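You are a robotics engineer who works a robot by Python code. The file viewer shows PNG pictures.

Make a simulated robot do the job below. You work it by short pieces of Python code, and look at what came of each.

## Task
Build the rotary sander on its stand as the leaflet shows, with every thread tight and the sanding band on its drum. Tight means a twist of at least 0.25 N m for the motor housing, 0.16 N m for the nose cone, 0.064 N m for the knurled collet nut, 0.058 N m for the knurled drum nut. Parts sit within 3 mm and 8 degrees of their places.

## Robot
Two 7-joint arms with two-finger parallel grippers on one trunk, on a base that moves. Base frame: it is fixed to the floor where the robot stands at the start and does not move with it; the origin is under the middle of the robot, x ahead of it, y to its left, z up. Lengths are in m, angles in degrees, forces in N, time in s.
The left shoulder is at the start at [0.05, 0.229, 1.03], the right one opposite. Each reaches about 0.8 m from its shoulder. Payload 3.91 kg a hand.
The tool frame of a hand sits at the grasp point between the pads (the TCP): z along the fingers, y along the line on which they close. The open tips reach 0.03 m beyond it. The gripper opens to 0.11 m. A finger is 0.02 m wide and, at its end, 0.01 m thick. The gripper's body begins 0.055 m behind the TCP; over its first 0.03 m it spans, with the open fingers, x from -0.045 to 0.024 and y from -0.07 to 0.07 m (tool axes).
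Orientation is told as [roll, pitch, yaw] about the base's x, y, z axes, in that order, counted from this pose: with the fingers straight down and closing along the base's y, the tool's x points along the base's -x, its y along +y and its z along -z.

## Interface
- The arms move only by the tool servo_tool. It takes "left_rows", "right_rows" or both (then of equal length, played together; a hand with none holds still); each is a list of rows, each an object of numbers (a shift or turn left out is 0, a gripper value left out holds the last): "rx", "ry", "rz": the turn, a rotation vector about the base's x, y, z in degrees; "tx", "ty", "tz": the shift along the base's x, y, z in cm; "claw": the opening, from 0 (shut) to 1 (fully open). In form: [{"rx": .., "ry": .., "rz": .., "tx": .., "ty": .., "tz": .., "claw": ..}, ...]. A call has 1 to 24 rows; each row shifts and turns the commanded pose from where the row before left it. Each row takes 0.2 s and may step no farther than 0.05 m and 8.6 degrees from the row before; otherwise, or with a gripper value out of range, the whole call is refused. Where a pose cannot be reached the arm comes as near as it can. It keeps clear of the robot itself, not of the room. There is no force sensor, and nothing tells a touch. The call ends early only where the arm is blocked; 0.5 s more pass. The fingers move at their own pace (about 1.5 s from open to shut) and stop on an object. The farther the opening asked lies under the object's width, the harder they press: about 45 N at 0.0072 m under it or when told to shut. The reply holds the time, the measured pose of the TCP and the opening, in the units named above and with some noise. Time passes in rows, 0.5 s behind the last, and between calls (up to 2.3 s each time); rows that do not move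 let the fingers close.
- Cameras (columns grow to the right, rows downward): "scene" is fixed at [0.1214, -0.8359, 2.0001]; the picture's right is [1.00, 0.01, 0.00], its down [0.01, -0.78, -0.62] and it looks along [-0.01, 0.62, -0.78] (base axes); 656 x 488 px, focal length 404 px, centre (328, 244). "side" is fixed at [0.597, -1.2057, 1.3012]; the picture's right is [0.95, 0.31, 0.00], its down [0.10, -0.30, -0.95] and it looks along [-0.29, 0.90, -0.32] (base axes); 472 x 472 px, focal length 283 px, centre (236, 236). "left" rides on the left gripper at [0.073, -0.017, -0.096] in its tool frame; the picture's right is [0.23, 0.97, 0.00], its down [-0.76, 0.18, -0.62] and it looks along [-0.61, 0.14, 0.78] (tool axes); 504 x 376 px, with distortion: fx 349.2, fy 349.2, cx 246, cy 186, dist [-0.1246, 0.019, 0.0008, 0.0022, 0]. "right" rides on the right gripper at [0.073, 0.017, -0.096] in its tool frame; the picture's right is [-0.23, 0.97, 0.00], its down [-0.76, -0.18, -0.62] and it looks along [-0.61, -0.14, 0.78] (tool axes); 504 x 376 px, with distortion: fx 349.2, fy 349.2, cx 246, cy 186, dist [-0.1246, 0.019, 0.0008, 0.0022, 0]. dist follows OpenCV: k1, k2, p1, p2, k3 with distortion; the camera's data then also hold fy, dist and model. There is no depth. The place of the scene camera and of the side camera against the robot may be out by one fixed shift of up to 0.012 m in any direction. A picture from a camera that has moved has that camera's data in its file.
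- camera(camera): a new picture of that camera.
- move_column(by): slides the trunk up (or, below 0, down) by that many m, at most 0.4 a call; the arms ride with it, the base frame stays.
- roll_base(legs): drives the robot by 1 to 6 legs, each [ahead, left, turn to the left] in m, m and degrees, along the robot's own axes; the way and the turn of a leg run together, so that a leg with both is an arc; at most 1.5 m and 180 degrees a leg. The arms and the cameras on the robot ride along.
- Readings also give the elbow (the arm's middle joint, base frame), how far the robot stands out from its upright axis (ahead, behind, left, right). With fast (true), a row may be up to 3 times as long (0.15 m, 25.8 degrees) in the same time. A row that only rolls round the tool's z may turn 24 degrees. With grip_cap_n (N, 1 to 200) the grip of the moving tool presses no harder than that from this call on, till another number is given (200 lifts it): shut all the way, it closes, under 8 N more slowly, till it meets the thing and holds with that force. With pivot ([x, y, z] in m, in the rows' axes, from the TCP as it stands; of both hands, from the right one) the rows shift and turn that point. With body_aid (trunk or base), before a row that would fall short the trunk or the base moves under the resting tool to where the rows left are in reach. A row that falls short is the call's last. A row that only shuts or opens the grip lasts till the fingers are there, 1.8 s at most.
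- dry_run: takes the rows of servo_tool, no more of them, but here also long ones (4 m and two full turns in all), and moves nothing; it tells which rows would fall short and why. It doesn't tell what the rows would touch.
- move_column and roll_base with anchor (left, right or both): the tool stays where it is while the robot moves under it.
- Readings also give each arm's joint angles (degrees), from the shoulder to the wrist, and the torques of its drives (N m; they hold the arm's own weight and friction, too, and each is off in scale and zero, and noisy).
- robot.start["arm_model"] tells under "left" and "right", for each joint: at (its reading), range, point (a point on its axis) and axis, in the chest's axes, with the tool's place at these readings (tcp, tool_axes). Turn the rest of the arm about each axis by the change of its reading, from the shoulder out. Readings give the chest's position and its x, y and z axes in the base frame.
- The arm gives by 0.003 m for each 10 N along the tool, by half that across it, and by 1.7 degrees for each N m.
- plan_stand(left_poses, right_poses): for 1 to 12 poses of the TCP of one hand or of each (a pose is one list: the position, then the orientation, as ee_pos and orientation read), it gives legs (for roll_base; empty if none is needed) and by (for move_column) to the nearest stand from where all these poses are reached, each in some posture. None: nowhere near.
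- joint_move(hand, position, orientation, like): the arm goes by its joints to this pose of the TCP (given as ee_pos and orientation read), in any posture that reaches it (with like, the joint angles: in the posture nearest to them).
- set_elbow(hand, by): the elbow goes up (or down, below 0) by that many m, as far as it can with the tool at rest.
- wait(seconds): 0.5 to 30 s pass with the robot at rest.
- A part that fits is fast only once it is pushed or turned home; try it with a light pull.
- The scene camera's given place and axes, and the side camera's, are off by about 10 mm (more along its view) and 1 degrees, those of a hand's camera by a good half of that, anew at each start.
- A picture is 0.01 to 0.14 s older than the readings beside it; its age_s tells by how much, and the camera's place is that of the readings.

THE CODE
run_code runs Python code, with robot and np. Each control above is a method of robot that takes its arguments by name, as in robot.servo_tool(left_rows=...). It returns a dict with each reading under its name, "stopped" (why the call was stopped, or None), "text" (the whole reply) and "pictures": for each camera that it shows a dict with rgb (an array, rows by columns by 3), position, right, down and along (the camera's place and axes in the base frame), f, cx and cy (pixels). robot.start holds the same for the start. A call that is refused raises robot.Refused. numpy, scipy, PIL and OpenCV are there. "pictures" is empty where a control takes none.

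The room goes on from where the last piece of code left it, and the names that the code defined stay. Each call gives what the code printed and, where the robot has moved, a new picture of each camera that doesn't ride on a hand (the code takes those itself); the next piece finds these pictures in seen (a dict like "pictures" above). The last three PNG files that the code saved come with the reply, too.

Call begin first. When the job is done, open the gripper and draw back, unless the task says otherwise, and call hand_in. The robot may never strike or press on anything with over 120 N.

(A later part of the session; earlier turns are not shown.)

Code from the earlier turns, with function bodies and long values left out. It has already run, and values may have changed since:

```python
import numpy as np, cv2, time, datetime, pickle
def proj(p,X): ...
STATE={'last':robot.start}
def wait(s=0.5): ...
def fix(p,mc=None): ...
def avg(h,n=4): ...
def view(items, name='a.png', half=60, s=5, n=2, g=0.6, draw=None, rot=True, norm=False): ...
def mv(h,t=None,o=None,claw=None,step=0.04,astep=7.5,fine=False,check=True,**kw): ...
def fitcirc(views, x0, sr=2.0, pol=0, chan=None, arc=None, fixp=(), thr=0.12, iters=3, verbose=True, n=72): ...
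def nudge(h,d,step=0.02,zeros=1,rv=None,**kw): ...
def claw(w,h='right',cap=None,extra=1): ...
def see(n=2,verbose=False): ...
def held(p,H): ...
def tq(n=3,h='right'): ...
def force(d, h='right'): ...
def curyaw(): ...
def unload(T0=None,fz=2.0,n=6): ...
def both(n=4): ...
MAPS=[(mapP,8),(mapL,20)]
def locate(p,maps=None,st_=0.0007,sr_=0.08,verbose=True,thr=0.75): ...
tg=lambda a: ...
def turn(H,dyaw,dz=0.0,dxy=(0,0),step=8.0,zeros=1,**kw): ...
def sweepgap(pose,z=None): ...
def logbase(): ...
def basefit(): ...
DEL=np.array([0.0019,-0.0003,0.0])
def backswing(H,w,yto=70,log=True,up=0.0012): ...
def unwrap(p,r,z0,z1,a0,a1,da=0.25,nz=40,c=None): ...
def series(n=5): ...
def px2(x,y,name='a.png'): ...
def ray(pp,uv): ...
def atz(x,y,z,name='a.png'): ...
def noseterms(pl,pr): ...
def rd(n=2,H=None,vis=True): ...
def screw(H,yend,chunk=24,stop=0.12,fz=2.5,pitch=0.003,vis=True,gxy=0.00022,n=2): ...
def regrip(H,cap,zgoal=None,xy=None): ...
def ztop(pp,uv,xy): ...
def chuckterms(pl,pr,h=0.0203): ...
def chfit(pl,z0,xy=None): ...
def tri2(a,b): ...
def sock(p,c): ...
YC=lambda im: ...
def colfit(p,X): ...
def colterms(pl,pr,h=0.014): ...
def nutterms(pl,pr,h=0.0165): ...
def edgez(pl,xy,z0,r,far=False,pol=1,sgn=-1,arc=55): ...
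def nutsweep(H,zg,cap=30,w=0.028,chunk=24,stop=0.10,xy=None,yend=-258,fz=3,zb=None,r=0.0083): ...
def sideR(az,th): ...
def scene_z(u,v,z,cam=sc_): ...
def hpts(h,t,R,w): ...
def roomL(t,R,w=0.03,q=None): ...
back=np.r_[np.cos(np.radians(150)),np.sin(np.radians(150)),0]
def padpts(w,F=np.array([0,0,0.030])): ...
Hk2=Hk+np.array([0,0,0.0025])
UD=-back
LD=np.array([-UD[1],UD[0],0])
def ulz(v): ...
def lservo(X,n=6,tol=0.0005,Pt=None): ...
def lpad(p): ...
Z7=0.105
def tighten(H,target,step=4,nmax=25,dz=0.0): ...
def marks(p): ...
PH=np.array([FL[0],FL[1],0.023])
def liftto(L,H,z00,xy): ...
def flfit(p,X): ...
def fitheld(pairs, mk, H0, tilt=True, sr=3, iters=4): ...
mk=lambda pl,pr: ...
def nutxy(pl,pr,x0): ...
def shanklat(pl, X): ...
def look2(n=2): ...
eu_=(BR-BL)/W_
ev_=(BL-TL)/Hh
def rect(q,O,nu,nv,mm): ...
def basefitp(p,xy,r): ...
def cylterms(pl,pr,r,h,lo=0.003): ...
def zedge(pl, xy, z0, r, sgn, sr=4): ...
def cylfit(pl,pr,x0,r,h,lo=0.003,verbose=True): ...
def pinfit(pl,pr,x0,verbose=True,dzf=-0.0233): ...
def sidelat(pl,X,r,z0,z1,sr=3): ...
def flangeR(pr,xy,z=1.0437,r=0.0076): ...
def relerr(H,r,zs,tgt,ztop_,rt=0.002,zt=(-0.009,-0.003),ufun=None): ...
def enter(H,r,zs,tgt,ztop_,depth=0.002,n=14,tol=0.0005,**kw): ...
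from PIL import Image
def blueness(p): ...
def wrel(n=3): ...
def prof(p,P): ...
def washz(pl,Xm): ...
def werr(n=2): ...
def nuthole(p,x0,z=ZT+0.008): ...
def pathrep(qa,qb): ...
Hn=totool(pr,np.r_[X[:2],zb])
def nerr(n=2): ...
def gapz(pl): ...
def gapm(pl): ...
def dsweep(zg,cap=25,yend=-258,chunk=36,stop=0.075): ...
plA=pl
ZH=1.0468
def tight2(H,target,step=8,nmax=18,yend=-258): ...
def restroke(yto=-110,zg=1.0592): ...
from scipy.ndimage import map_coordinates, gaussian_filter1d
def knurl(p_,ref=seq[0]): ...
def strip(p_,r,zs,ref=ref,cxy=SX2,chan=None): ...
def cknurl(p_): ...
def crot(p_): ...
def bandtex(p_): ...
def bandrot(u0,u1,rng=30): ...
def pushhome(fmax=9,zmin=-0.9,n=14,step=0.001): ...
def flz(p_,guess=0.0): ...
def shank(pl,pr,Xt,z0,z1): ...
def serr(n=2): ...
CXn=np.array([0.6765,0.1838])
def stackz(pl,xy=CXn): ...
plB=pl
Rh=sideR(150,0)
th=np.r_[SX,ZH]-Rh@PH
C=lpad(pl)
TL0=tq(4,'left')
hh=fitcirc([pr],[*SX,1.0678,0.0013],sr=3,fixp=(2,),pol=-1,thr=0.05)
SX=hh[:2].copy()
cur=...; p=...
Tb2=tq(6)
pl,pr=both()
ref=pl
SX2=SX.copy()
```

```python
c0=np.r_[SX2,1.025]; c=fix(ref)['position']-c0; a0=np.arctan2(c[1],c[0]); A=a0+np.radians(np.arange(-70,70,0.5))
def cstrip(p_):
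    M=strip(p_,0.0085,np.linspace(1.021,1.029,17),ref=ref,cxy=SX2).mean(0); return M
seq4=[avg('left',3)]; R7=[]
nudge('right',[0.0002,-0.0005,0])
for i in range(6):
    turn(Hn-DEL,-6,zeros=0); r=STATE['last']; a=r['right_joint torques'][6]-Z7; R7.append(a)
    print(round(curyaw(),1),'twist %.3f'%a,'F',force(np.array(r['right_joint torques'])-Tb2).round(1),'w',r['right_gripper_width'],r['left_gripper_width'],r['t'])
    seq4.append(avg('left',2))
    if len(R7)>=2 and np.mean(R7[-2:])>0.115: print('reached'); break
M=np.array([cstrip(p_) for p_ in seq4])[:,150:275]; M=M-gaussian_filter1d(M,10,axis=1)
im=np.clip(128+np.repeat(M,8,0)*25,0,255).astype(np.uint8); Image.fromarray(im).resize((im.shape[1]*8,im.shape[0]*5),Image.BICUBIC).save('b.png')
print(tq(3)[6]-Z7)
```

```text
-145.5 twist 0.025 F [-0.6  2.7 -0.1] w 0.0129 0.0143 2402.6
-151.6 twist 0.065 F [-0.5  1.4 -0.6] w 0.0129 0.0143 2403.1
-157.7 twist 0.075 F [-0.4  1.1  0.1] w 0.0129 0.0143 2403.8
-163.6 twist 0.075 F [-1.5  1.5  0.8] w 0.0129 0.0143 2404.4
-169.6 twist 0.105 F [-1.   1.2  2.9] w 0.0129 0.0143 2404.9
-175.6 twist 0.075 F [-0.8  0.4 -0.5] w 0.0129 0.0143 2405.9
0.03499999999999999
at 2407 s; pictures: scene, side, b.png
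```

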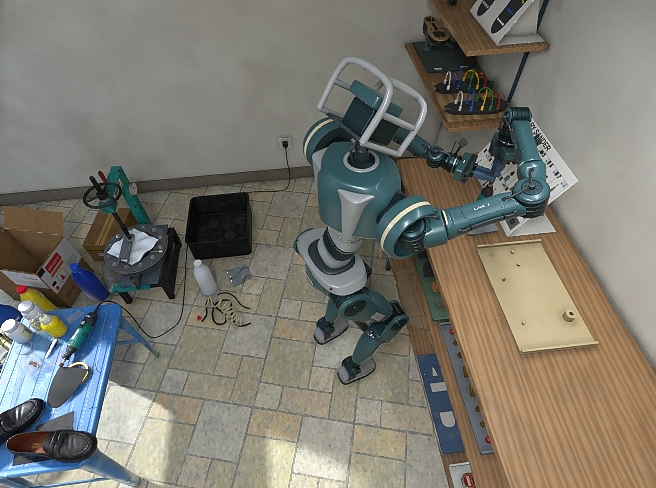

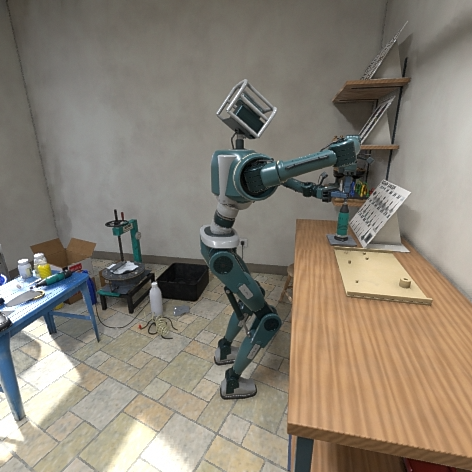

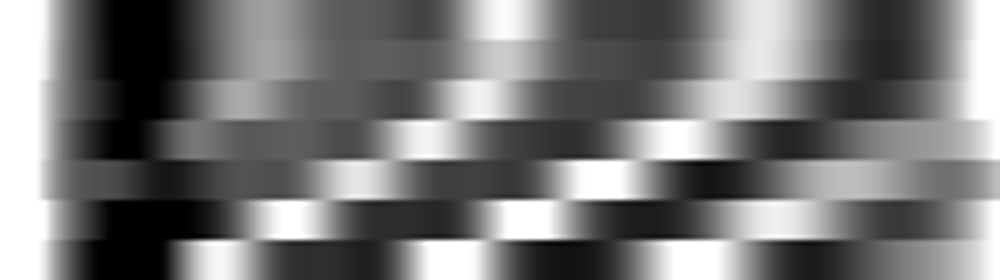

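```python
seq5=[avg('left',2)]; seq5r=[avg('right',2)]; R8=[]; Fp=np.zeros(3); Y8=[curyaw()]
for i in range(12):
    dxy=np.clip(-Fp[:2]*0.00015,-0.0004,0.0004); dz=np.clip((-Fp[2]-1.0)*0.00015,-0.0004,0.0004)
    turn(Hn-DEL,-6,zeros=0,dxy=dxy,dz=dz); r=STATE['last']; a=r['right_joint torques'][6]-Z7; R8.append(a); Fp=force(np.array(r['right_joint torques'])-Tb2); Y8.append(curyaw())
    print(round(curyaw(),1),'twist %.3f'%a,'F',Fp.round(1),'w',r['right_gripper_width'],r['left_gripper_width'],r['t'])
    seq5.append(avg('left',1)); seq5r.append(avg('right',1))
    if len(R8)>=3 and np.mean(R8[-3:])>0.125: print('reached'); break
print('mean',np.mean(R8))
def norm_(M,s=10): M=M-gaussian_filter1d(M,s,axis=1); return M/(np.median(np.abs(M))*4+1e-6)
M1=norm_(np.array([cstrip(p_) for p_ in seq5])[:,150:275])
M2=norm_(np.array([strip(p_,0.007,np.linspace(1.0592,1.0612,6),ref=ref,cxy=SX2).mean(0) for p_ in seq5])[:,120:245])
# drum nut in the right camera (fixed pixels = fixed to the fingers)
q0=seq5r[0]; Xr=held(q0,Hn); c=fix(q0)['position']-Xr; Ar=np.arctan2(c[1],c[0])+np.radians(np.arange(-40,22.5,0.5))
def rstrip(p_):
    g=p_['rgb'].astype(float).mean(2); o=0
    for dz_ in np.linspace(0.001,0.005,9):
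        uv=proj(fix(q0),Xr+np.c_[0.007*np.cos(Ar),0.007*np.sin(Ar),np.full(len(Ar),dz_)]); o=o+map_coordinates(g,[uv[:,1],uv[:,0]],order=3)
    return o/9
M3=norm_(np.array([rstrip(p_) for p_ in seq5r]))
im=np.vstack([np.vstack([np.repeat(M_,4,0),np.ones((2,125))*2]) for M_ in (M1,M2,M3)])
im=np.clip(128+im*110,0,255).astype(np.uint8); Image.fromarray(im).resize((im.shape[1]*8,im.shape[0]*5),Image.BICUBIC).save('b.png')
```

```text
-181.6 twist 0.045 F [-1.2 -0.2 -0.6] w 0.0129 0.0143 2407.5
-187.4 twist 0.105 F [-1.  -0.2 -0.3] w 0.0129 0.0143 2408.1
-193.6 twist 0.065 F [ 0.2  0.1 -0.4] w 0.0129 0.0143 2408.7
-199.6 twist 0.075 F [ 0.   0.5 -0.2] w 0.0129 0.0143 2409.4
-205.7 twist 0.075 F [-0.1  0.4 -0.6] w 0.0129 0.0143 2410.0
-211.5 twist 0.085 F [ 0.1  0.2 -2.5] w 0.0129 0.0143 2410.5
-217.6 twist 0.085 F [-0.2 -0.1 -0.6] w 0.0129 0.0143 2411.0
-223.5 twist 0.085 F [-0.2 -0.2 -2.6] w 0.0129 0.0143 2411.5
-229.8 twist 0.085 F [-0.3 -1.4 -1.4] w 0.0129 0.0143 2412.0
-235.5 twist 0.055 F [-0.1 -0.4 -3.5] w 0.0129 0.0143 2412.5
-241.8 twist 0.055 F [-0.3 -1.2 -1.3] w 0.0129 0.0143 2413.2
-247.6 twist 0.055 F [-0.2 -0.8 -0.6] w 0.0129 0.0143 2413.8
mean 0.07250000000000002
at 2414 s; pictures: scene, side, b.png
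```

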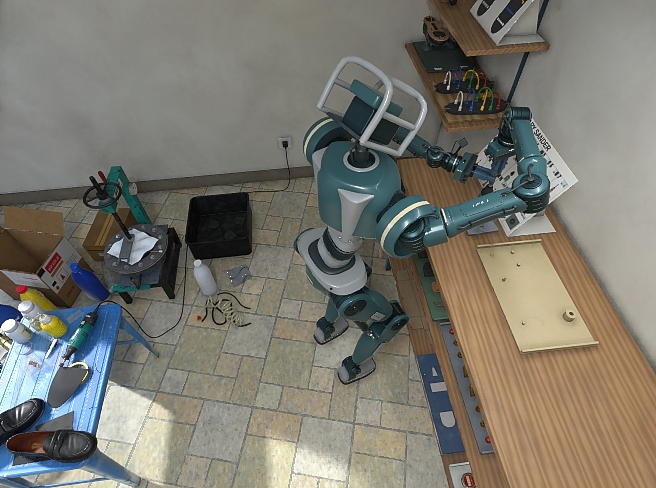

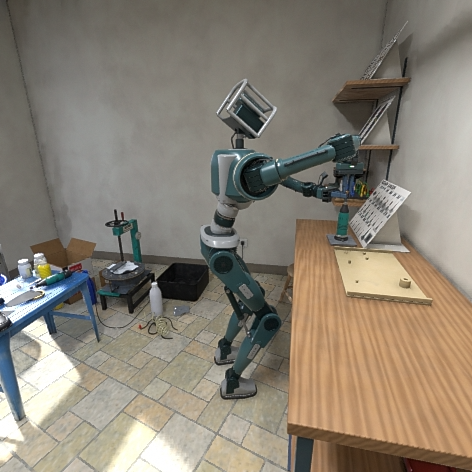

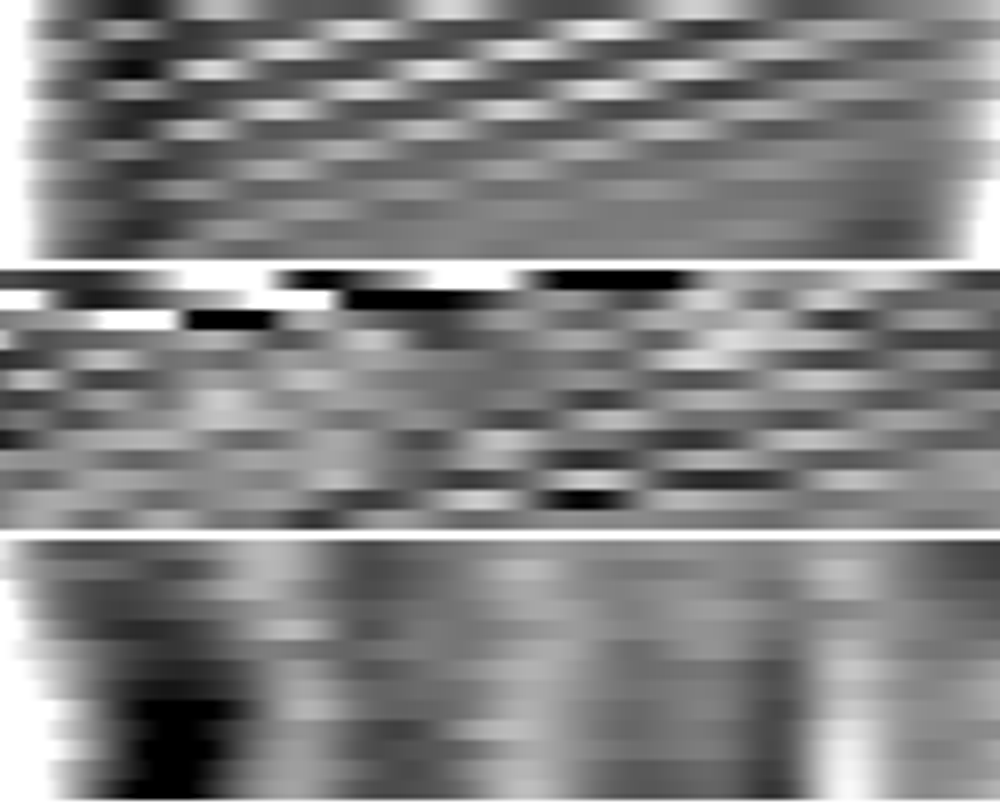

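```python
def phase(p_):
    m=cstrip(p_)[175:262]; m=m-gaussian_filter1d(m,12); a=np.arange(len(m))*0.5; w_=np.hanning(len(m)+8)[4:-4]
    z=(m*w_*np.exp(-2j*np.pi*a/15)).sum()/w_.sum(); return np.angle(z)/(2*np.pi)*15, abs(z)
def gains(seq_,Y):
    ph=np.array([phase(p_) for p_ in seq_]); d=(np.diff(ph[:,0])+3)%15-3
    return d.round(1), ph[:,1].round(1)
print(gains(seq4,None)); print(gains(seq5,None))
def stroke(y0=-105,y1=-225,step=6):
    global Tb2
    Tb2=restroke(yto=y0,zg=1.0590)
    S=[avg('left',2)]; R_=[]; Fp=force(tq(2)-Tb2); Q=[STATE['last']['right_joint angles'][6]]
    while curyaw()-step>y1-1:
        dxy=np.clip(-Fp[:2]*0.00015,-0.0004,0.0004); dz=np.clip((-Fp[2]-1.0)*0.00015,-0.0004,0.0004)
        turn(Hn-DEL,-step,zeros=0,dxy=dxy,dz=dz); r=STATE['last']; R_.append(r['right_joint torques'][6]-Z7); Fp=force(np.array(r['right_joint torques'])-Tb2)
        S.append(avg('left',1))
        if np.abs(Fp).max()>9 or r['left_gripper_width']<0.013: print('stop',Fp,r['left_gripper_width']); break
        if len(R_)>=3 and np.mean(R_[-3:])>0.125: print('reached'); break
    d,amp=gains(S,None); print('twist',np.round(R_,3),'mean',np.mean(R_[1:]).round(3)); print('spindle',d,'amp',amp); print('hand',step*len(R_),'spindle',d.sum().round(1),'w',r['right_gripper_width'],r['left_gripper_width'],'F',Fp.round(1))
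    return S,R_
S1,R9=stroke()
pl,pr=both()
view([(pl,np.r_[SX,1.047]),(pr,np.r_[SX,1.057])],half=75,s=4,rot=False)
```

```text
(array([0.2, 1.4, 3.3, 4.5, 4.4, 4.8]), array([1.8, 1.4, 1.7, 2. , 2.3, 2.5, 2.9]))
(array([5.6, 4.7, 5.3, 4.9, 5.5, 5.3, 5.4, 4.2, 6.8, 6.7, 3.5, 4.3]), array([2.8, 3.3, 2.9, 3.1, 3. , 2.5, 2. , 1.4, 1. , 0.7, 0.5, 0.3, 0.2]))
 err [ 0.06 -2.24 -0.69]
 err [-0.11  1.24 -0.3 ]
 err [ 0.06  0.2  -0.73]
 err [-0.03 -0.26  0.18]
twist [0.085 0.075 0.025 0.085 0.095 0.085 0.095 0.095 0.145 0.115 0.095 0.055 0.075 0.115 0.105 0.085 0.095 0.095 0.135 0.115] mean 0.094
spindle [ 2.6  4.2  4.8  4.9  4.4  4.2  4.9  4.9  4.   3.9  5.1  5.1  4.8  4.5  3.   4.4 10.9  9.3  3.3  1.9] amp [0.4 0.6 1.3 1.  2.2 2.5 2.7 2.7 3.1 2.6 2.5 2.5 1.7 1.2 1.1 0.7 0.3 0.3 0.1 0.2 0.3]
hand 120 spindle 95.1 w 0.0126 0.0143 F [ 0.3 -0.6 -1. ]
 loc [0, 107] corr mm [-0.3  -0.71  0.39] deg [ 0.   -0.06 -0.08] med px 0.1
 loc [38, 14] corr mm [-2.21  1.2  -0.68] deg [-0.03 -0.    0.24] med px 0.27
at 2436 s; pictures: scene, side, a.png
```

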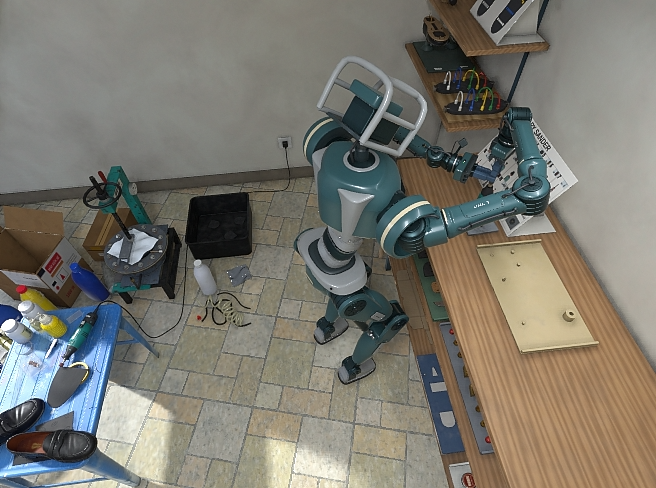

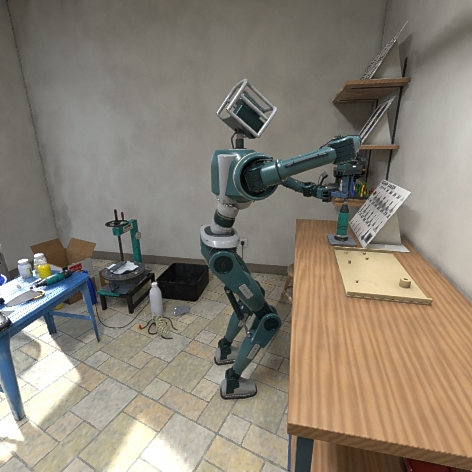

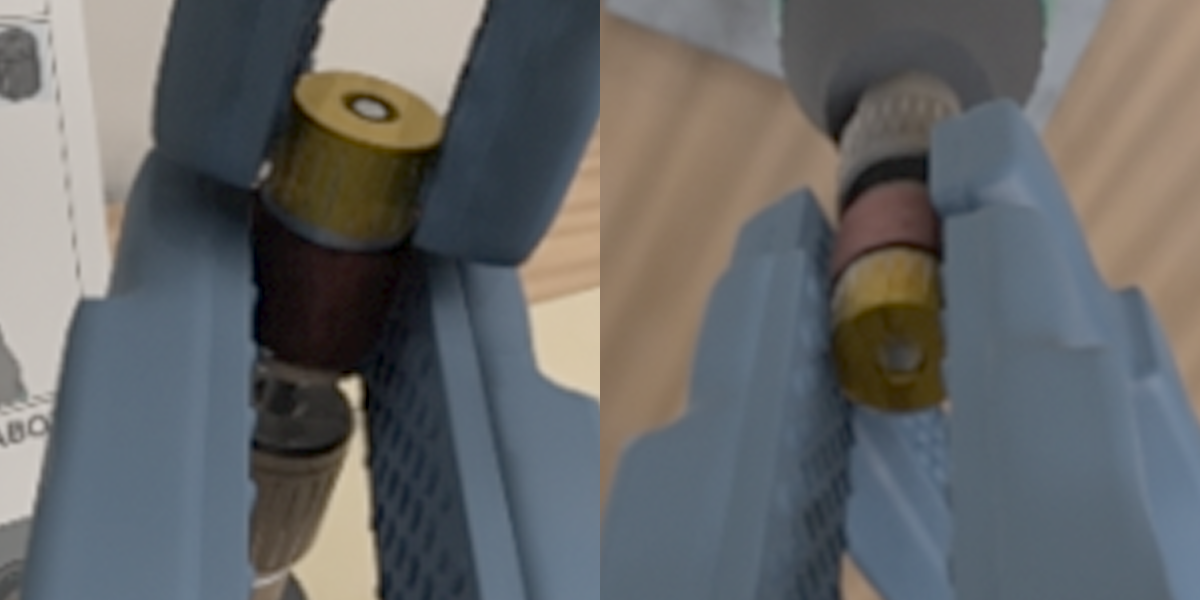

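```python
wait(1.5)
claw(0.032,h='left',extra=2)
nudge('left',back*0.055,step=0.01)
mv('left',np.array([0.6015,0.2008,1.0355]),sideR(150,23)); claw(0.11,h='left')
F=force(tq(3)-Tb2); print(F.round(1))
ims=[]
pl,pr=both(); print('start',stackz(pl),edgez(pl,CXn,1.0175,0.0083),held(pr,Hn)); ims.append(pl)
cur=held(pr,Hn)
nudge('right',[*(CXn-cur[:2])*0.7,0.0025],step=0.002)
pl,pr=both(); print('pull',force(tq(3)-Tb2).round(1),stackz(pl),edgez(pl,CXn,1.0195,0.0083),held(pr,Hn)); ims.append(pl)
for i in range(7):
    cur=held(see(),Hn); nudge('right',[*(CXn-cur[:2])*0.5,-0.0012]); F=force(tq(2)-Tb2); print(cur,F.round(1))
    if F[2]<-3.5: break
pl,pr=both(); print('press',stackz(pl),edgez(pl,CXn,1.0175,0.0083),held(pr,Hn)); ims.append(pl)
view([(p_,np.r_[CXn,1.035]) for p_ in ims],half=75,s=3,rot=False,n=3)
```

```text
[ 0.1 -0.3  0.2]
 loc [0, 39] corr mm [-1.49 -0.79 -0.45] deg [-0.02  0.01 -0.07] med px 0.12
 loc [37, 136] corr mm [-1.03 -0.11 -0.57] deg [ 0.07  0.05 -0.01] med px 0.2
start [1.0345 1.0423 1.0691] 1.0181798158769895 [0.6776 0.1828 1.0584]
 loc [0, 39] corr mm [-1.41 -0.8  -0.59] deg [-0.03  0.01 -0.08] med px 0.11
 loc [36, 123] corr mm [-1.32 -0.19  0.42] deg [0.06 0.09 0.04] med px 0.19
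pull [ 0.  -0.3  0.2] [1.0331 1.0454 1.0662] nan [0.6763 0.1837 1.0615]
[0.6766 0.1835 1.0614] [ 0.2 -0.1 -0.1]
[0.6765 0.1833 1.0593] [ 0.2 -0.1 -0.2]
[0.6775 0.1845 1.0582] [-0.1  0.3 -0.6]
[0.6762 0.1841 1.057 ] [-0.   0.3 -0.4]
[0.6763 0.1841 1.0559] [-0.2 -0.1 -1. ]
[0.6763 0.184  1.0552] [-0.1 -0.  -4.1]
 loc [0, 38] corr mm [-1.48 -0.69 -0.47] deg [-0.02  0.01 -0.08] med px 0.1
 loc [37, 132] corr mm [-0.59 -0.15  0.69] deg [ 0.07  0.03 -0.  ] med px 0.18
press [1.0331 1.0386 1.0678] 1.0178444739900345 [0.6762 0.1839 1.055 ]
at 2452 s; pictures: scene, side, a.png
```

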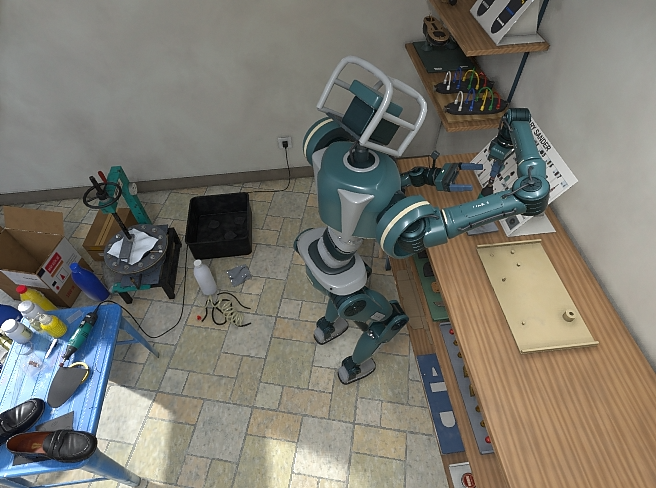

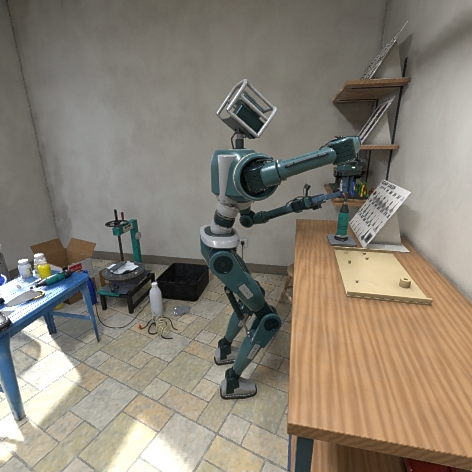

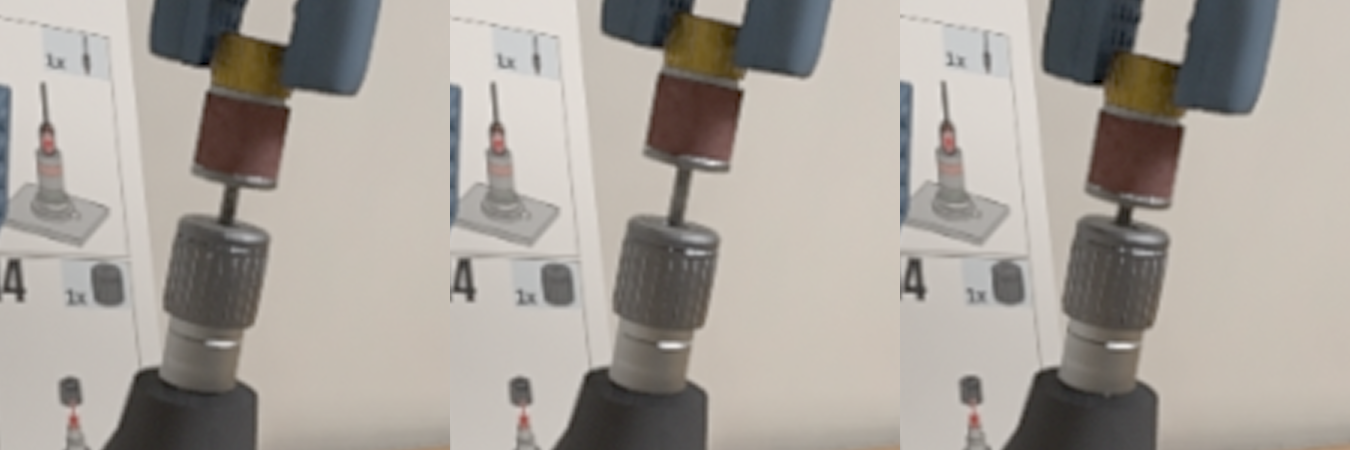

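```python
def gapv(pl,xy=CXn):
    zs=np.arange(1.028,1.062,0.0001)
    c0=np.r_[xy,1.025]; c0=c0+sidelat(pl,c0,0.0085,-0.003,0.004); res=[]
    for l in (-0.0042,0.0042):
        P=np.c_[np.tile((c0+LD*l)[:2],(len(zs),1)),zs]; uv=proj(fix(pl),P)
        v=gaussian_filter1d(map_coordinates(pl['rgb'][...,0].astype(float)+pl['rgb'][...,1]*0.5-pl['rgb'][...,2]*0.0,[uv[:,1],uv[:,0]],order=3),2)
        k=np.argmax(gaussian_filter1d(v,10)*((zs>1.036)&(zs<1.052))); th_=v[k]*0.8
        a=k
        while a>0 and v[a]>th_: a-=1
        b=k
        while b<len(zs)-1 and v[b]>th_: b+=1
        res.append((zs[a],zs[b]))
    r=np.mean(res,0); return round(float(r[0]),4),round(float(r[1]),4),round(float(r[1]-r[0])*1000,1)
print([gapv(p_) for p_ in (plA,plB,*ims)])
unload(T0=Tb2,fz=1.0)
claw(0.026,extra=2)
turn(Hn-DEL,-210-curyaw())
pl,pr=both(); print('let go',gapv(pl))
# flange underside as the in-hand point: fingertips 1 mm below it
Hf=np.array([0.0016,-0.0004,0.0305+0.0002])
for i in range(5):
    p=see(); cur=held(p,Hf); e=np.r_[CXn,1.0390]-cur; print(' err',(e*1000).round(2))
    if np.linalg.norm(e[:2])<0.0006 and abs(e[2])<0.0007: break
    nudge('right',e*0.9,step=0.005)
T0=tq(4); STATE['T0']=T0; Tb2=T0
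pl0,pr=both(); print('open',gapv(pl0))
claw(0.0,cap=25,extra=3)
pl,pr=both(); print('closed',gapv(pl),STATE['last']['right_gripper_width'],force(tq(3)-T0).round(1))
view([(pl0,np.r_[CXn,1.04]),(pl,np.r_[CXn,1.04])],half=60,s=4,rot=False,n=2)
```

```text
[(1.0356, 1.0414, 5.8), (1.0363, 1.0421, 5.8), (1.0361, 1.0421, 5.9), (1.036, 1.0453, 9.2), (1.0361, 1.0383, 2.2)]
  unload F [-0.  -0.  -4.1]
  unload F [-0.  -0.3 -0.6]
 loc [0, 40] corr mm [-1.49 -0.75 -0.47] deg [-0.02  0.01 -0.08] med px 0.11
 loc [50, 55] corr mm [-1.22 -0.31  0.  ] deg [-0.02  0.07 -0.01] med px 0.16
let go (1.0362, 1.0396, 3.4)
 err [ -0.77   0.36 -18.08]
 err [ 0.77 -1.22 -2.33]
 err [ 0.22 -0.26  0.  ]
 loc [0, 37] corr mm [-1.5  -0.76 -0.43] deg [-0.02  0.01 -0.07] med px 0.1
 loc [56, 32] corr mm [-1.77  0.15 -0.16] deg [-0.02  0.09  0.03] med px 0.22
open (1.0362, 1.0396, 3.4)
 loc [0, 40] corr mm [-1.49 -0.75 -0.43] deg [-0.02  0.01 -0.08] med px 0.11
 loc [56, 53] corr mm [-1.22  0.03  0.21] deg [0.05 0.02 0.03] med px 0.21
closed (1.0362, 1.0396, 3.4) 0.0148 [-0.   0.   0.1]
at 2462 s; pictures: scene, side, a.png
```

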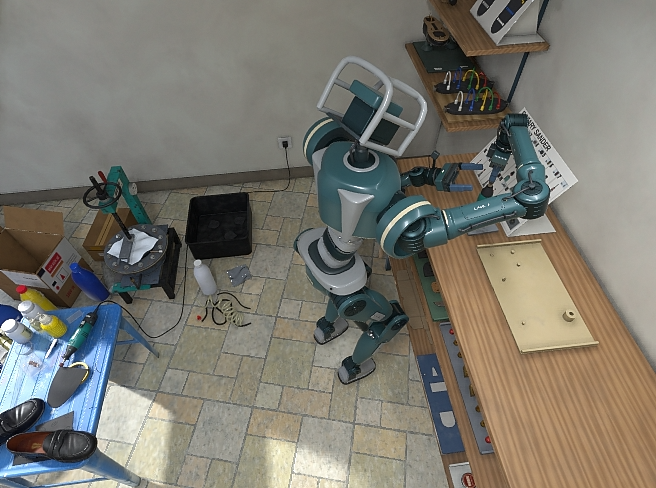

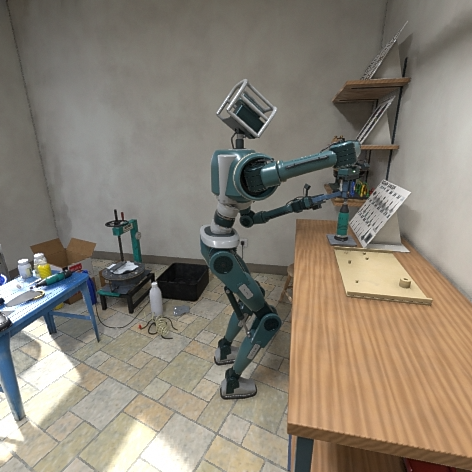

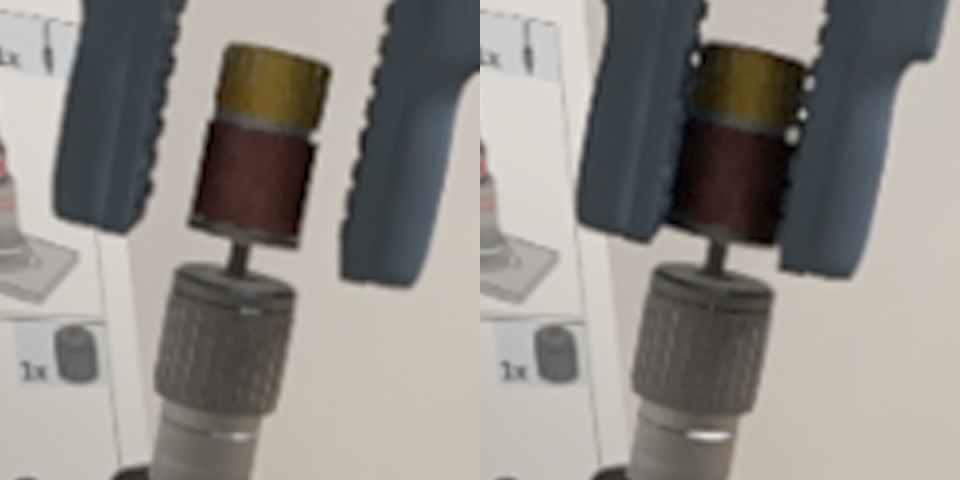

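```python
def stepz(dz,n,fstop=None,gstop=None):
    out=None
    for k in range(n):
        cur=held(see(1),Hf); nudge('right',[*(CXn-cur[:2])*0.5,dz]); F=force(tq(2)-T0); pl=avg('left',2); locate(pl,verbose=False); g=gapv(pl)
        print('  dz',dz*1000,'gap',g,'F',F.round(1)); out=pl
        if fstop is not None and F[2]*np.sign(dz)>fstop: break
        if gstop is not None and (g[2]-gstop)*np.sign(dz)>0: break
    return out
pu=stepz(0.001,9,fstop=4,gstop=10.5)
pd=stepz(-0.001,12,fstop=5)
view([(pu,np.r_[CXn,1.04]),(pd,np.r_[CXn,1.04])],half=60,s=4,rot=False,n=2)
```

```text
dz 1.0 gap (1.0361, 1.0405, 4.4) F [-0.2 -0.1  0.7]
  dz 1.0 gap (1.0362, 1.0416, 5.4) F [-0.   0.1  0.3]
  dz 1.0 gap (1.0362, 1.0427, 6.5) F [-0.  -0.   0.4]
  dz 1.0 gap (1.0361, 1.0447, 8.5) F [-0.1 -0.2  0.4]
  dz 1.0 gap (1.0362, 1.0457, 9.5) F [-0.  -0.2  0.6]
  dz 1.0 gap (1.0361, 1.0466, 10.4) F [-0.2 -0.1  0.7]
  dz 1.0 gap (1.0361, 1.0479, 11.8) F [-0.1 -0.1  0.6]
  dz -1.0 gap (1.0362, 1.0465, 10.2) F [ 0.1  0.  -0. ]
  dz -1.0 gap (1.0362, 1.0449, 8.7) F [ 0.1  0.1 -0.4]
  dz -1.0 gap (1.0362, 1.0437, 7.4) F [0.1 0.  0.2]
  dz -1.0 gap (1.0361, 1.0424, 6.3) F [ 0.1  0.1 -0.3]
  dz -1.0 gap (1.0361, 1.0413, 5.2) F [ 0.   0.1 -0.1]
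  dz -1.0 gap (1.0361, 1.0401, 4.0) F [0.2 0.1 0. ]
  dz -1.0 gap (1.0361, 1.0394, 3.3) F [ 0.   0.  -0.6]
  dz -1.0 gap (1.0362, 1.0393, 3.1) F [-0.   0.1 -2.5]
  dz -1.0 gap (1.0362, 1.0393, 3.1) F [ 0.1 -0.  -4.4]
  dz -1.0 gap (1.0362, 1.0393, 3.0) F [-0.   0.  -4.3]
  dz -1.0 gap (1.0362, 1.039, 2.8) F [-0.  -0.  -6.5]
at 2480 s; pictures: scene, side, a.png
```

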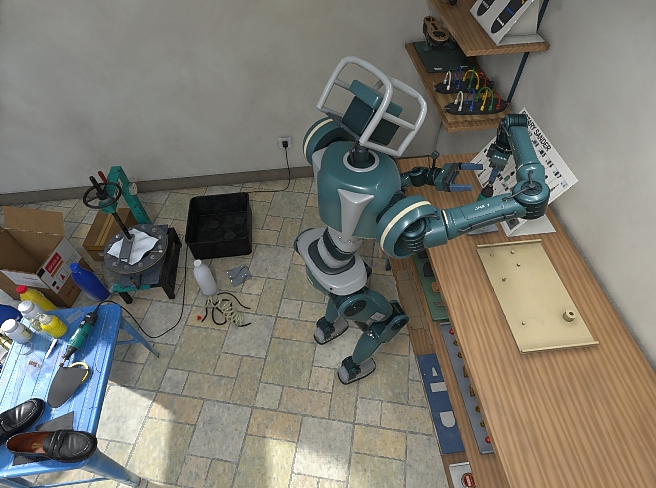

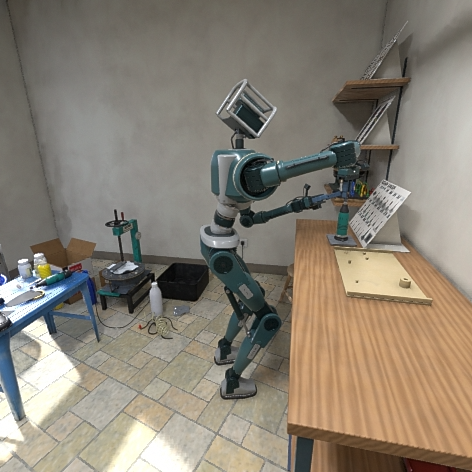

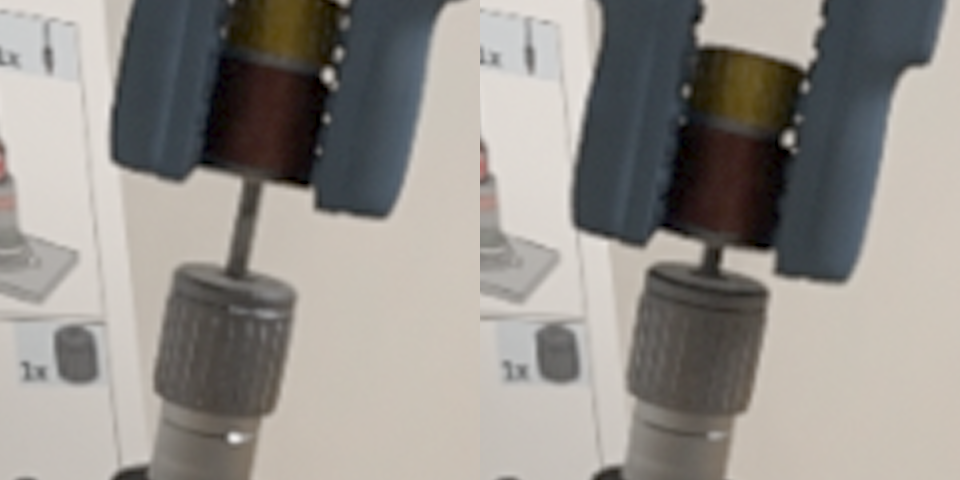

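```python
unload(T0=T0,fz=1.0)
claw(0.028,extra=2)
def chk(tag):
    pl=avg('left',3); locate(pl,verbose=False)
    X=np.r_[CXn,1.0]; g=gapv2(pl); print(tag,g,'F',force(tq(2)-T0).round(1),'w',STATE['last']['right_gripper_width'],'t',STATE['last']['t']); return pl
def gapv2(pl,lift=None):
    zs=np.arange(1.028,1.056,0.0001)
    c0=np.r_[CXn,1.0225]; c0=c0+sidelat(pl,c0,0.0085,0.001,0.004); res=[]
    for l in (-0.0042,0.0042):
        P=np.c_[np.tile((c0+LD*l)[:2],(len(zs),1)),zs]; uv=proj(fix(pl),P)
        v=gaussian_filter1d(map_coordinates(pl['rgb'][...,0].astype(float)+pl['rgb'][...,1]*0.5,[uv[:,1],uv[:,0]],order=3),2)
        k=np.argmax(gaussian_filter1d(v,10)*((zs>1.036)&(zs<1.050))); th_=v[k]*0.8; a=b=k
        while a>0 and v[a]>th_: a-=1
        while b<len(zs)-1 and v[b]>th_: b+=1
        res.append((zs[a],zs[b]))
    r=np.mean(res,0); return round(float(r[0]),4),round(float(r[1]),4),round(float(r[1]-r[0])*1000,1)
ims=[chk('let go')]
for i in range(5):
    p=see(); cur=held(p,Hk2); e=np.r_[CXn,1.0174]-cur; print(' err',(e*1000).round(2))
    if np.linalg.norm(e[:2])<0.0006 and abs(e[2])<0.0007: break
    nudge('right',e*0.9,step=0.005)
T0=tq(4); STATE['T0']=T0; Tb2=T0
chk('open at nut')
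claw(0.0,cap=20,extra=2); ims.append(chk('cap 20'))
claw(0.0,cap=200,extra=2); ims.append(chk('cap 200'))
z00=held(see(),Hk2)[2]
for k in range(3):
    cur=held(see(),Hk2); nudge('right',[*(CXn-cur[:2])*0.5,0.0018]); pl=chk('lift %d'%k); print('   lift mm',round((held(see(),Hk2)[2]-z00)*1000,1))
ims.append(pl)
view([(p_,np.r_[CXn,1.038]) for p_ in ims],half=55,s=3,rot=False,n=4)
```

```text
unload F [ 0.   0.  -6.6]
  unload F [ 0.  -0.1 -4.8]
  unload F [-0.  -0.2 -2.7]
  unload F [-0.  -0.1 -3.8]
  unload F [ 0.  -0.  -4.3]
  unload F [-0.3  0.3 -0.1]
let go (1.0362, 1.0421, 5.8) F [-0.  -0.1 -0.1] w 0.0278 t 2490.8
 err [ -0.09  -0.41 -12.93]
 err [-0.49  0.18 -2.17]
 err [-0.24  0.29  0.57]
open at nut (1.0362, 1.0421, 5.8) F [ 0. -0.  0.] w 0.0278 t 2494.4
cap 20 (1.0362, 1.042, 5.8) F [-0.1 -0.   0.3] w 0.0161 t 2496.4
cap 200 (1.0362, 1.042, 5.8) F [ 0.  -0.   0.1] w 0.0158 t 2497.5
lift 0 (1.036, 1.0418, 5.7) F [-0.2  0.1  2.8] w 0.0158 t 2498.6
   lift mm 0.3
lift 1 (1.0384, 1.0444, 6.0) F [-0.1  0.   2.8] w 0.0158 t 2499.8
   lift mm 2.7
lift 2 (1.0398, 1.0459, 6.0) F [-0.2 -0.2  3.3] w 0.0158 t 2500.8
   lift mm 4.3
at 2501 s; pictures: scene, side, a.png
```

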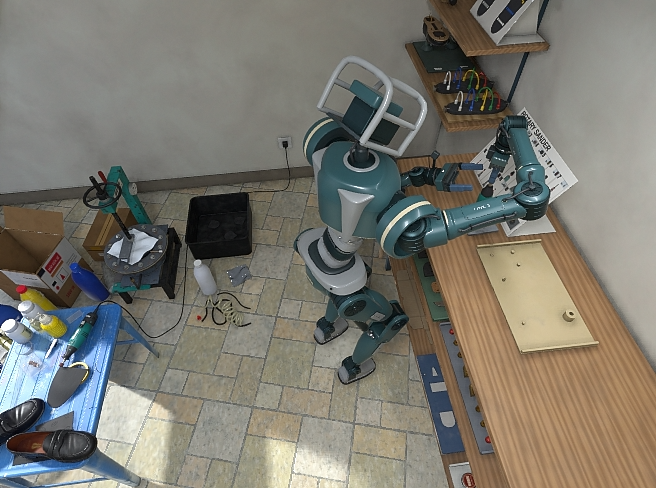

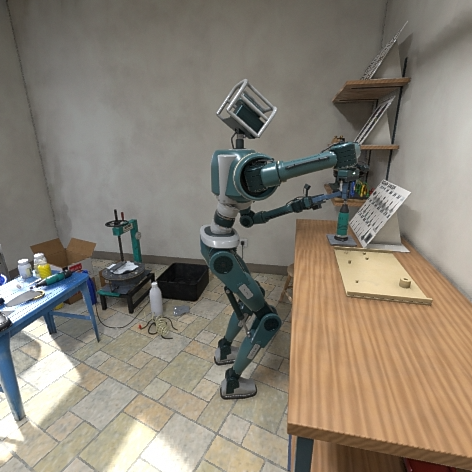

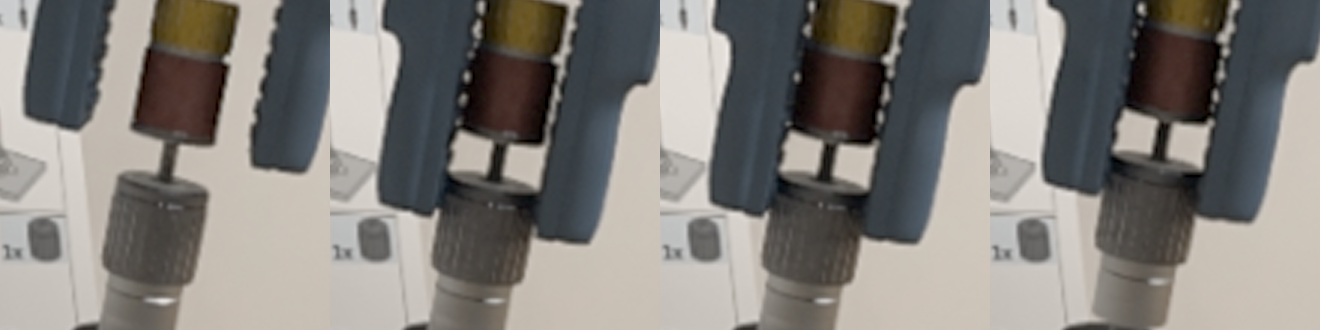

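```python
for i in range(9):
    cur=held(see(),Hk2); F=force(tq(2)-T0); print('  z',round((cur[2]-z00)*1000,2),F.round(1))
    if F[2]<-1.5: break
    nudge('right',[*((CXn-cur[:2])*0.6),-0.0013])
unload(T0=T0,fz=1.0)
claw(0.026,extra=2); chk('let go')
for i in range(5):
    p=see(); cur=held(p,Hf); e=np.r_[CXn,1.0420]-cur; print(' err',(e*1000).round(2))
    if np.linalg.norm(e[:2])<0.0006 and abs(e[2])<0.0007: break
    nudge('right',e*0.9,step=0.005)
T0=tq(4); STATE['T0']=T0; Tb2=T0
claw(0.0,cap=25,extra=3); p_a=chk('gripped')
for k in range(4):
    cur=held(see(1),Hf); nudge('right',[*(CXn-cur[:2])*0.5,0.001]); p_b=chk('pull %d'%k); g=gapv2(p_b)
    if g[2]>6.8 or g[0]>1.0375: break
view([(p_,np.r_[CXn,1.035]) for p_ in (p_a,p_b)],half=65,s=4,rot=False,n=2)
```

```text
z 4.32 [-0.1 -0.   2.7]
  z 3.86 [0.  0.1 2.5]
  z 3.08 [0.1 0.2 1.9]
  z 1.77 [-0.1  0.1  2.2]
  z 0.12 [0.  0.2 1.5]
  z 0.03 [-0.   0.  -2.2]
  unload F [-0.1  0.1 -2.6]
  unload F [-0.2 -0.6 -0.3]
let go (1.0361, 1.0418, 5.7) F [-0.   0.1  0.1] w 0.0257 t 2510.4
 err [ 0.44  0.69 13.58]
 err [0.66 0.19 1.57]
 err [-0.44 -0.5   0.76]
 err [ 0.57 -0.77  0.29]
 err [-0.2   0.39 -0.97]
gripped (1.036, 1.0419, 5.8) F [-0.1 -0.  -0.1] w 0.0148 t 2517.2
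pull 0 (1.0361, 1.0419, 5.8) F [0.  0.1 2.5] w 0.0148 t 2518.2
pull 1 (1.038, 1.044, 6.0) F [-0.4  0.1  2.7] w 0.0148 t 2519.2
at 2519 s; pictures: scene, side, a.png
```

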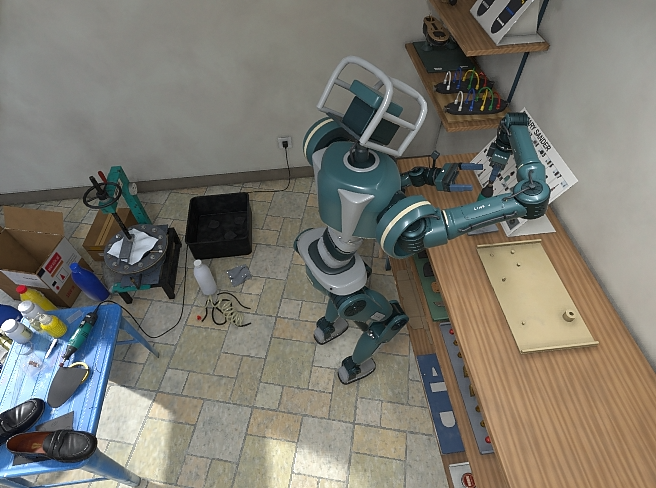

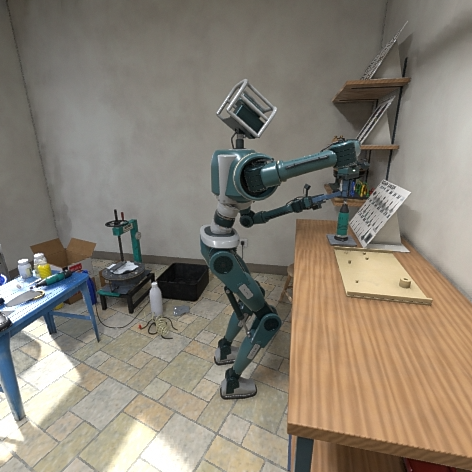

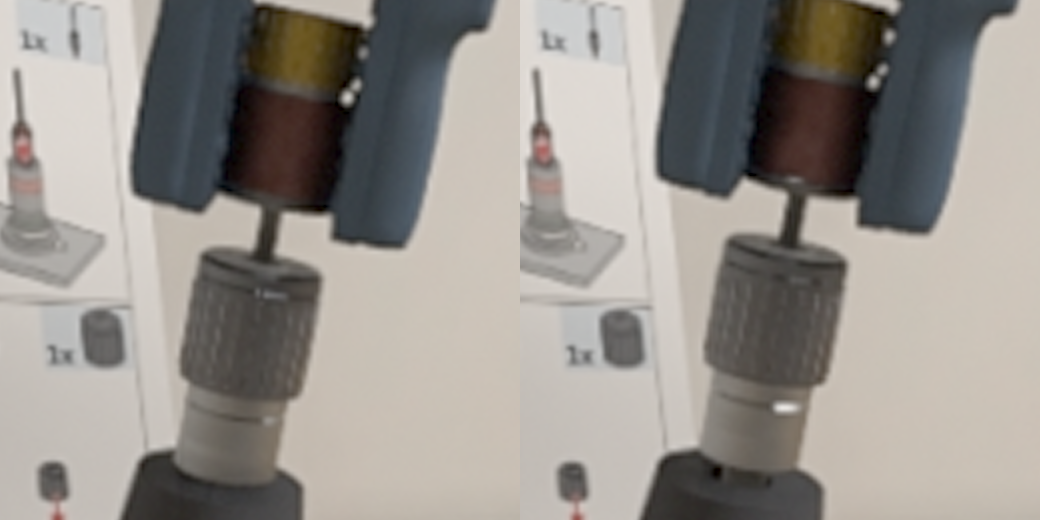

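```python
claw(0.0,cap=200,extra=2)
for k in range(16):
    cur=held(see(1),Hf); F=force(tq(2)-T0)
    dxy=(CXn-cur[:2])*0.4 if F[2]>-2 else np.clip(-F[:2]*0.0003,-0.0004,0.0004)
    nudge('right',[*dxy,-0.0012]); p_b=chk('push %d'%k); F=force(tq(1)-T0)
    if F[2]<-17.5: break
view([(p_,np.r_[CXn,1.035]) for p_ in (p_a,p_b)],half=65,s=4,rot=False,n=2)
```

```text
push 0 (1.0369, 1.0428, 5.9) F [0.1 0.1 2.4] w 0.0143 t 2521.4
push 1 (1.036, 1.0418, 5.8) F [0.1 0.1 1.7] w 0.0143 t 2523.1
push 2 (1.0361, 1.0418, 5.7) F [-0.1  0.1  0.1] w 0.0143 t 2524.6
push 3 (1.036, 1.0418, 5.7) F [ 0.1 -0.1 -3.8] w 0.0143 t 2526.1
push 4 (1.036, 1.0418, 5.7) F [ 0.  -0.1 -5.7] w 0.0143 t 2527.6
push 5 (1.036, 1.0417, 5.7) F [ 0.1 -0.1 -7.6] w 0.0143 t 2529.1
push 6 (1.036, 1.0417, 5.7) F [-0.   0.2 -9. ] w 0.0143 t 2530.6
push 7 (1.0359, 1.0416, 5.7) F [  0.1   0.4 -11.3] w 0.0143 t 2532.1
push 8 (1.0359, 1.0416, 5.6) F [  0.1   0.6 -14.1] w 0.0143 t 2533.6
push 9 (1.0359, 1.0415, 5.6) F [  0.    0.6 -15. ] w 0.0143 t 2535.1
push 10 (1.0359, 1.0416, 5.7) F [  0.4   0.6 -18.4] w 0.0143 t 2536.8
at 2537 s; pictures: scene, side, a.png
```

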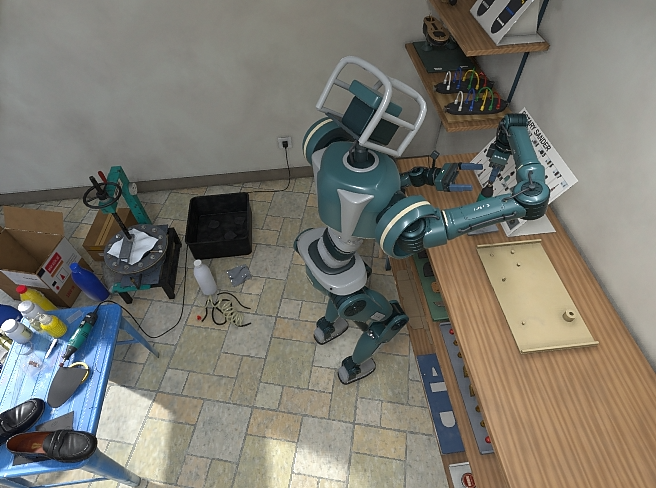

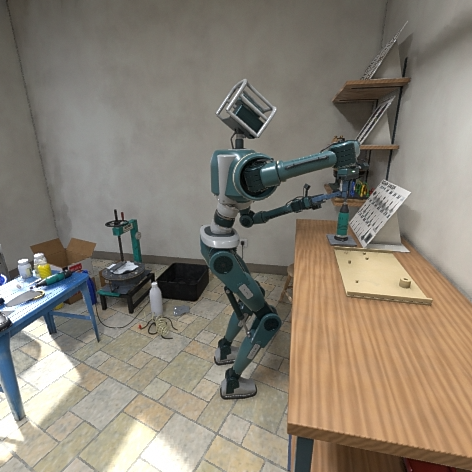

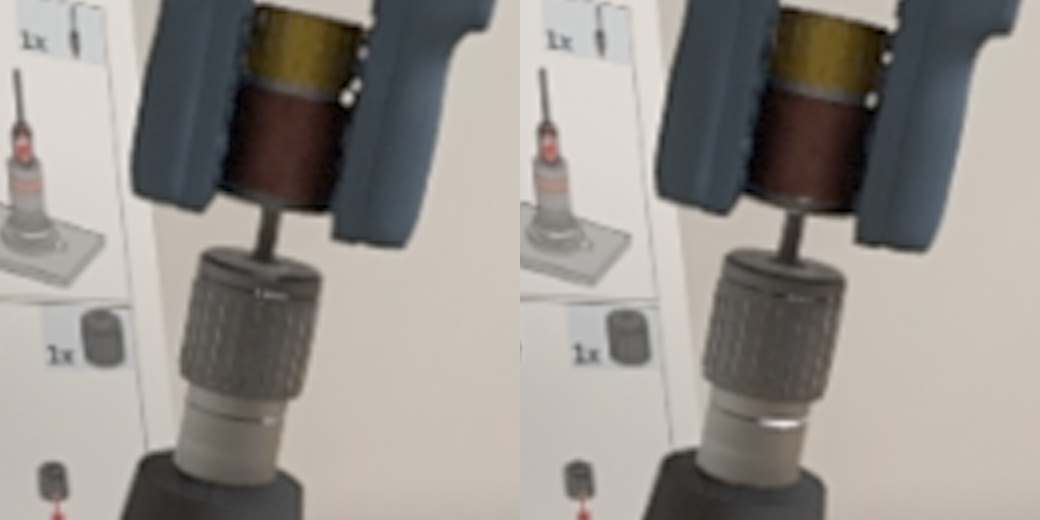

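```python
unload(T0=T0,fz=3.0,n=10)
claw(0.03,extra=2); p_c=chk('let go')
nudge('right',[0,0,0.06],step=0.012)
p_d=chk('clear')
turn(Hn-DEL,40-curyaw())
pr=avg('right',6); locate(pr)
Image.fromarray(np.clip(pr['rgb'],0,255).astype(np.uint8)).resize((1260,940),Image.LANCZOS).save('b.png')
view([(p_d,np.r_[CXn,1.035])],half=80,s=5,rot=False,n=1)
print(MAPS[0][0].keys() if isinstance(MAPS[0][0],dict) else type(MAPS[0][0]), type(MAPS[0][1]))
print(eu_,ev_)
```

```text
unload F [  0.5   0.5 -18.5]
  unload F [ 0.4  0.3 -9.3]
  unload F [ 0.1  0.  -7.6]
  unload F [-0.   0.1 -3.6]
let go (1.036, 1.0418, 5.8) F [-0. -0.  0.] w 0.0302 t 2543.9
clear (1.0359, 1.0418, 5.9) F [-0.  -0.1 -0.2] w 0.0302 t 2545.8
 loc [58, 94] corr mm [ 0.13  0.94 -0.13] deg [ 0.01  0.05 -0.06] med px 0.18
dict_keys(['O', 'eu', 'ev', 'nu', 'nv', 'mm', 'im', 'm']) <class 'int'>
[ 0.1145 -0.9934  0.0075] [-0.4956 -0.0622 -0.8663]
at 2553 s; pictures: scene, side, b.png, a.png
```

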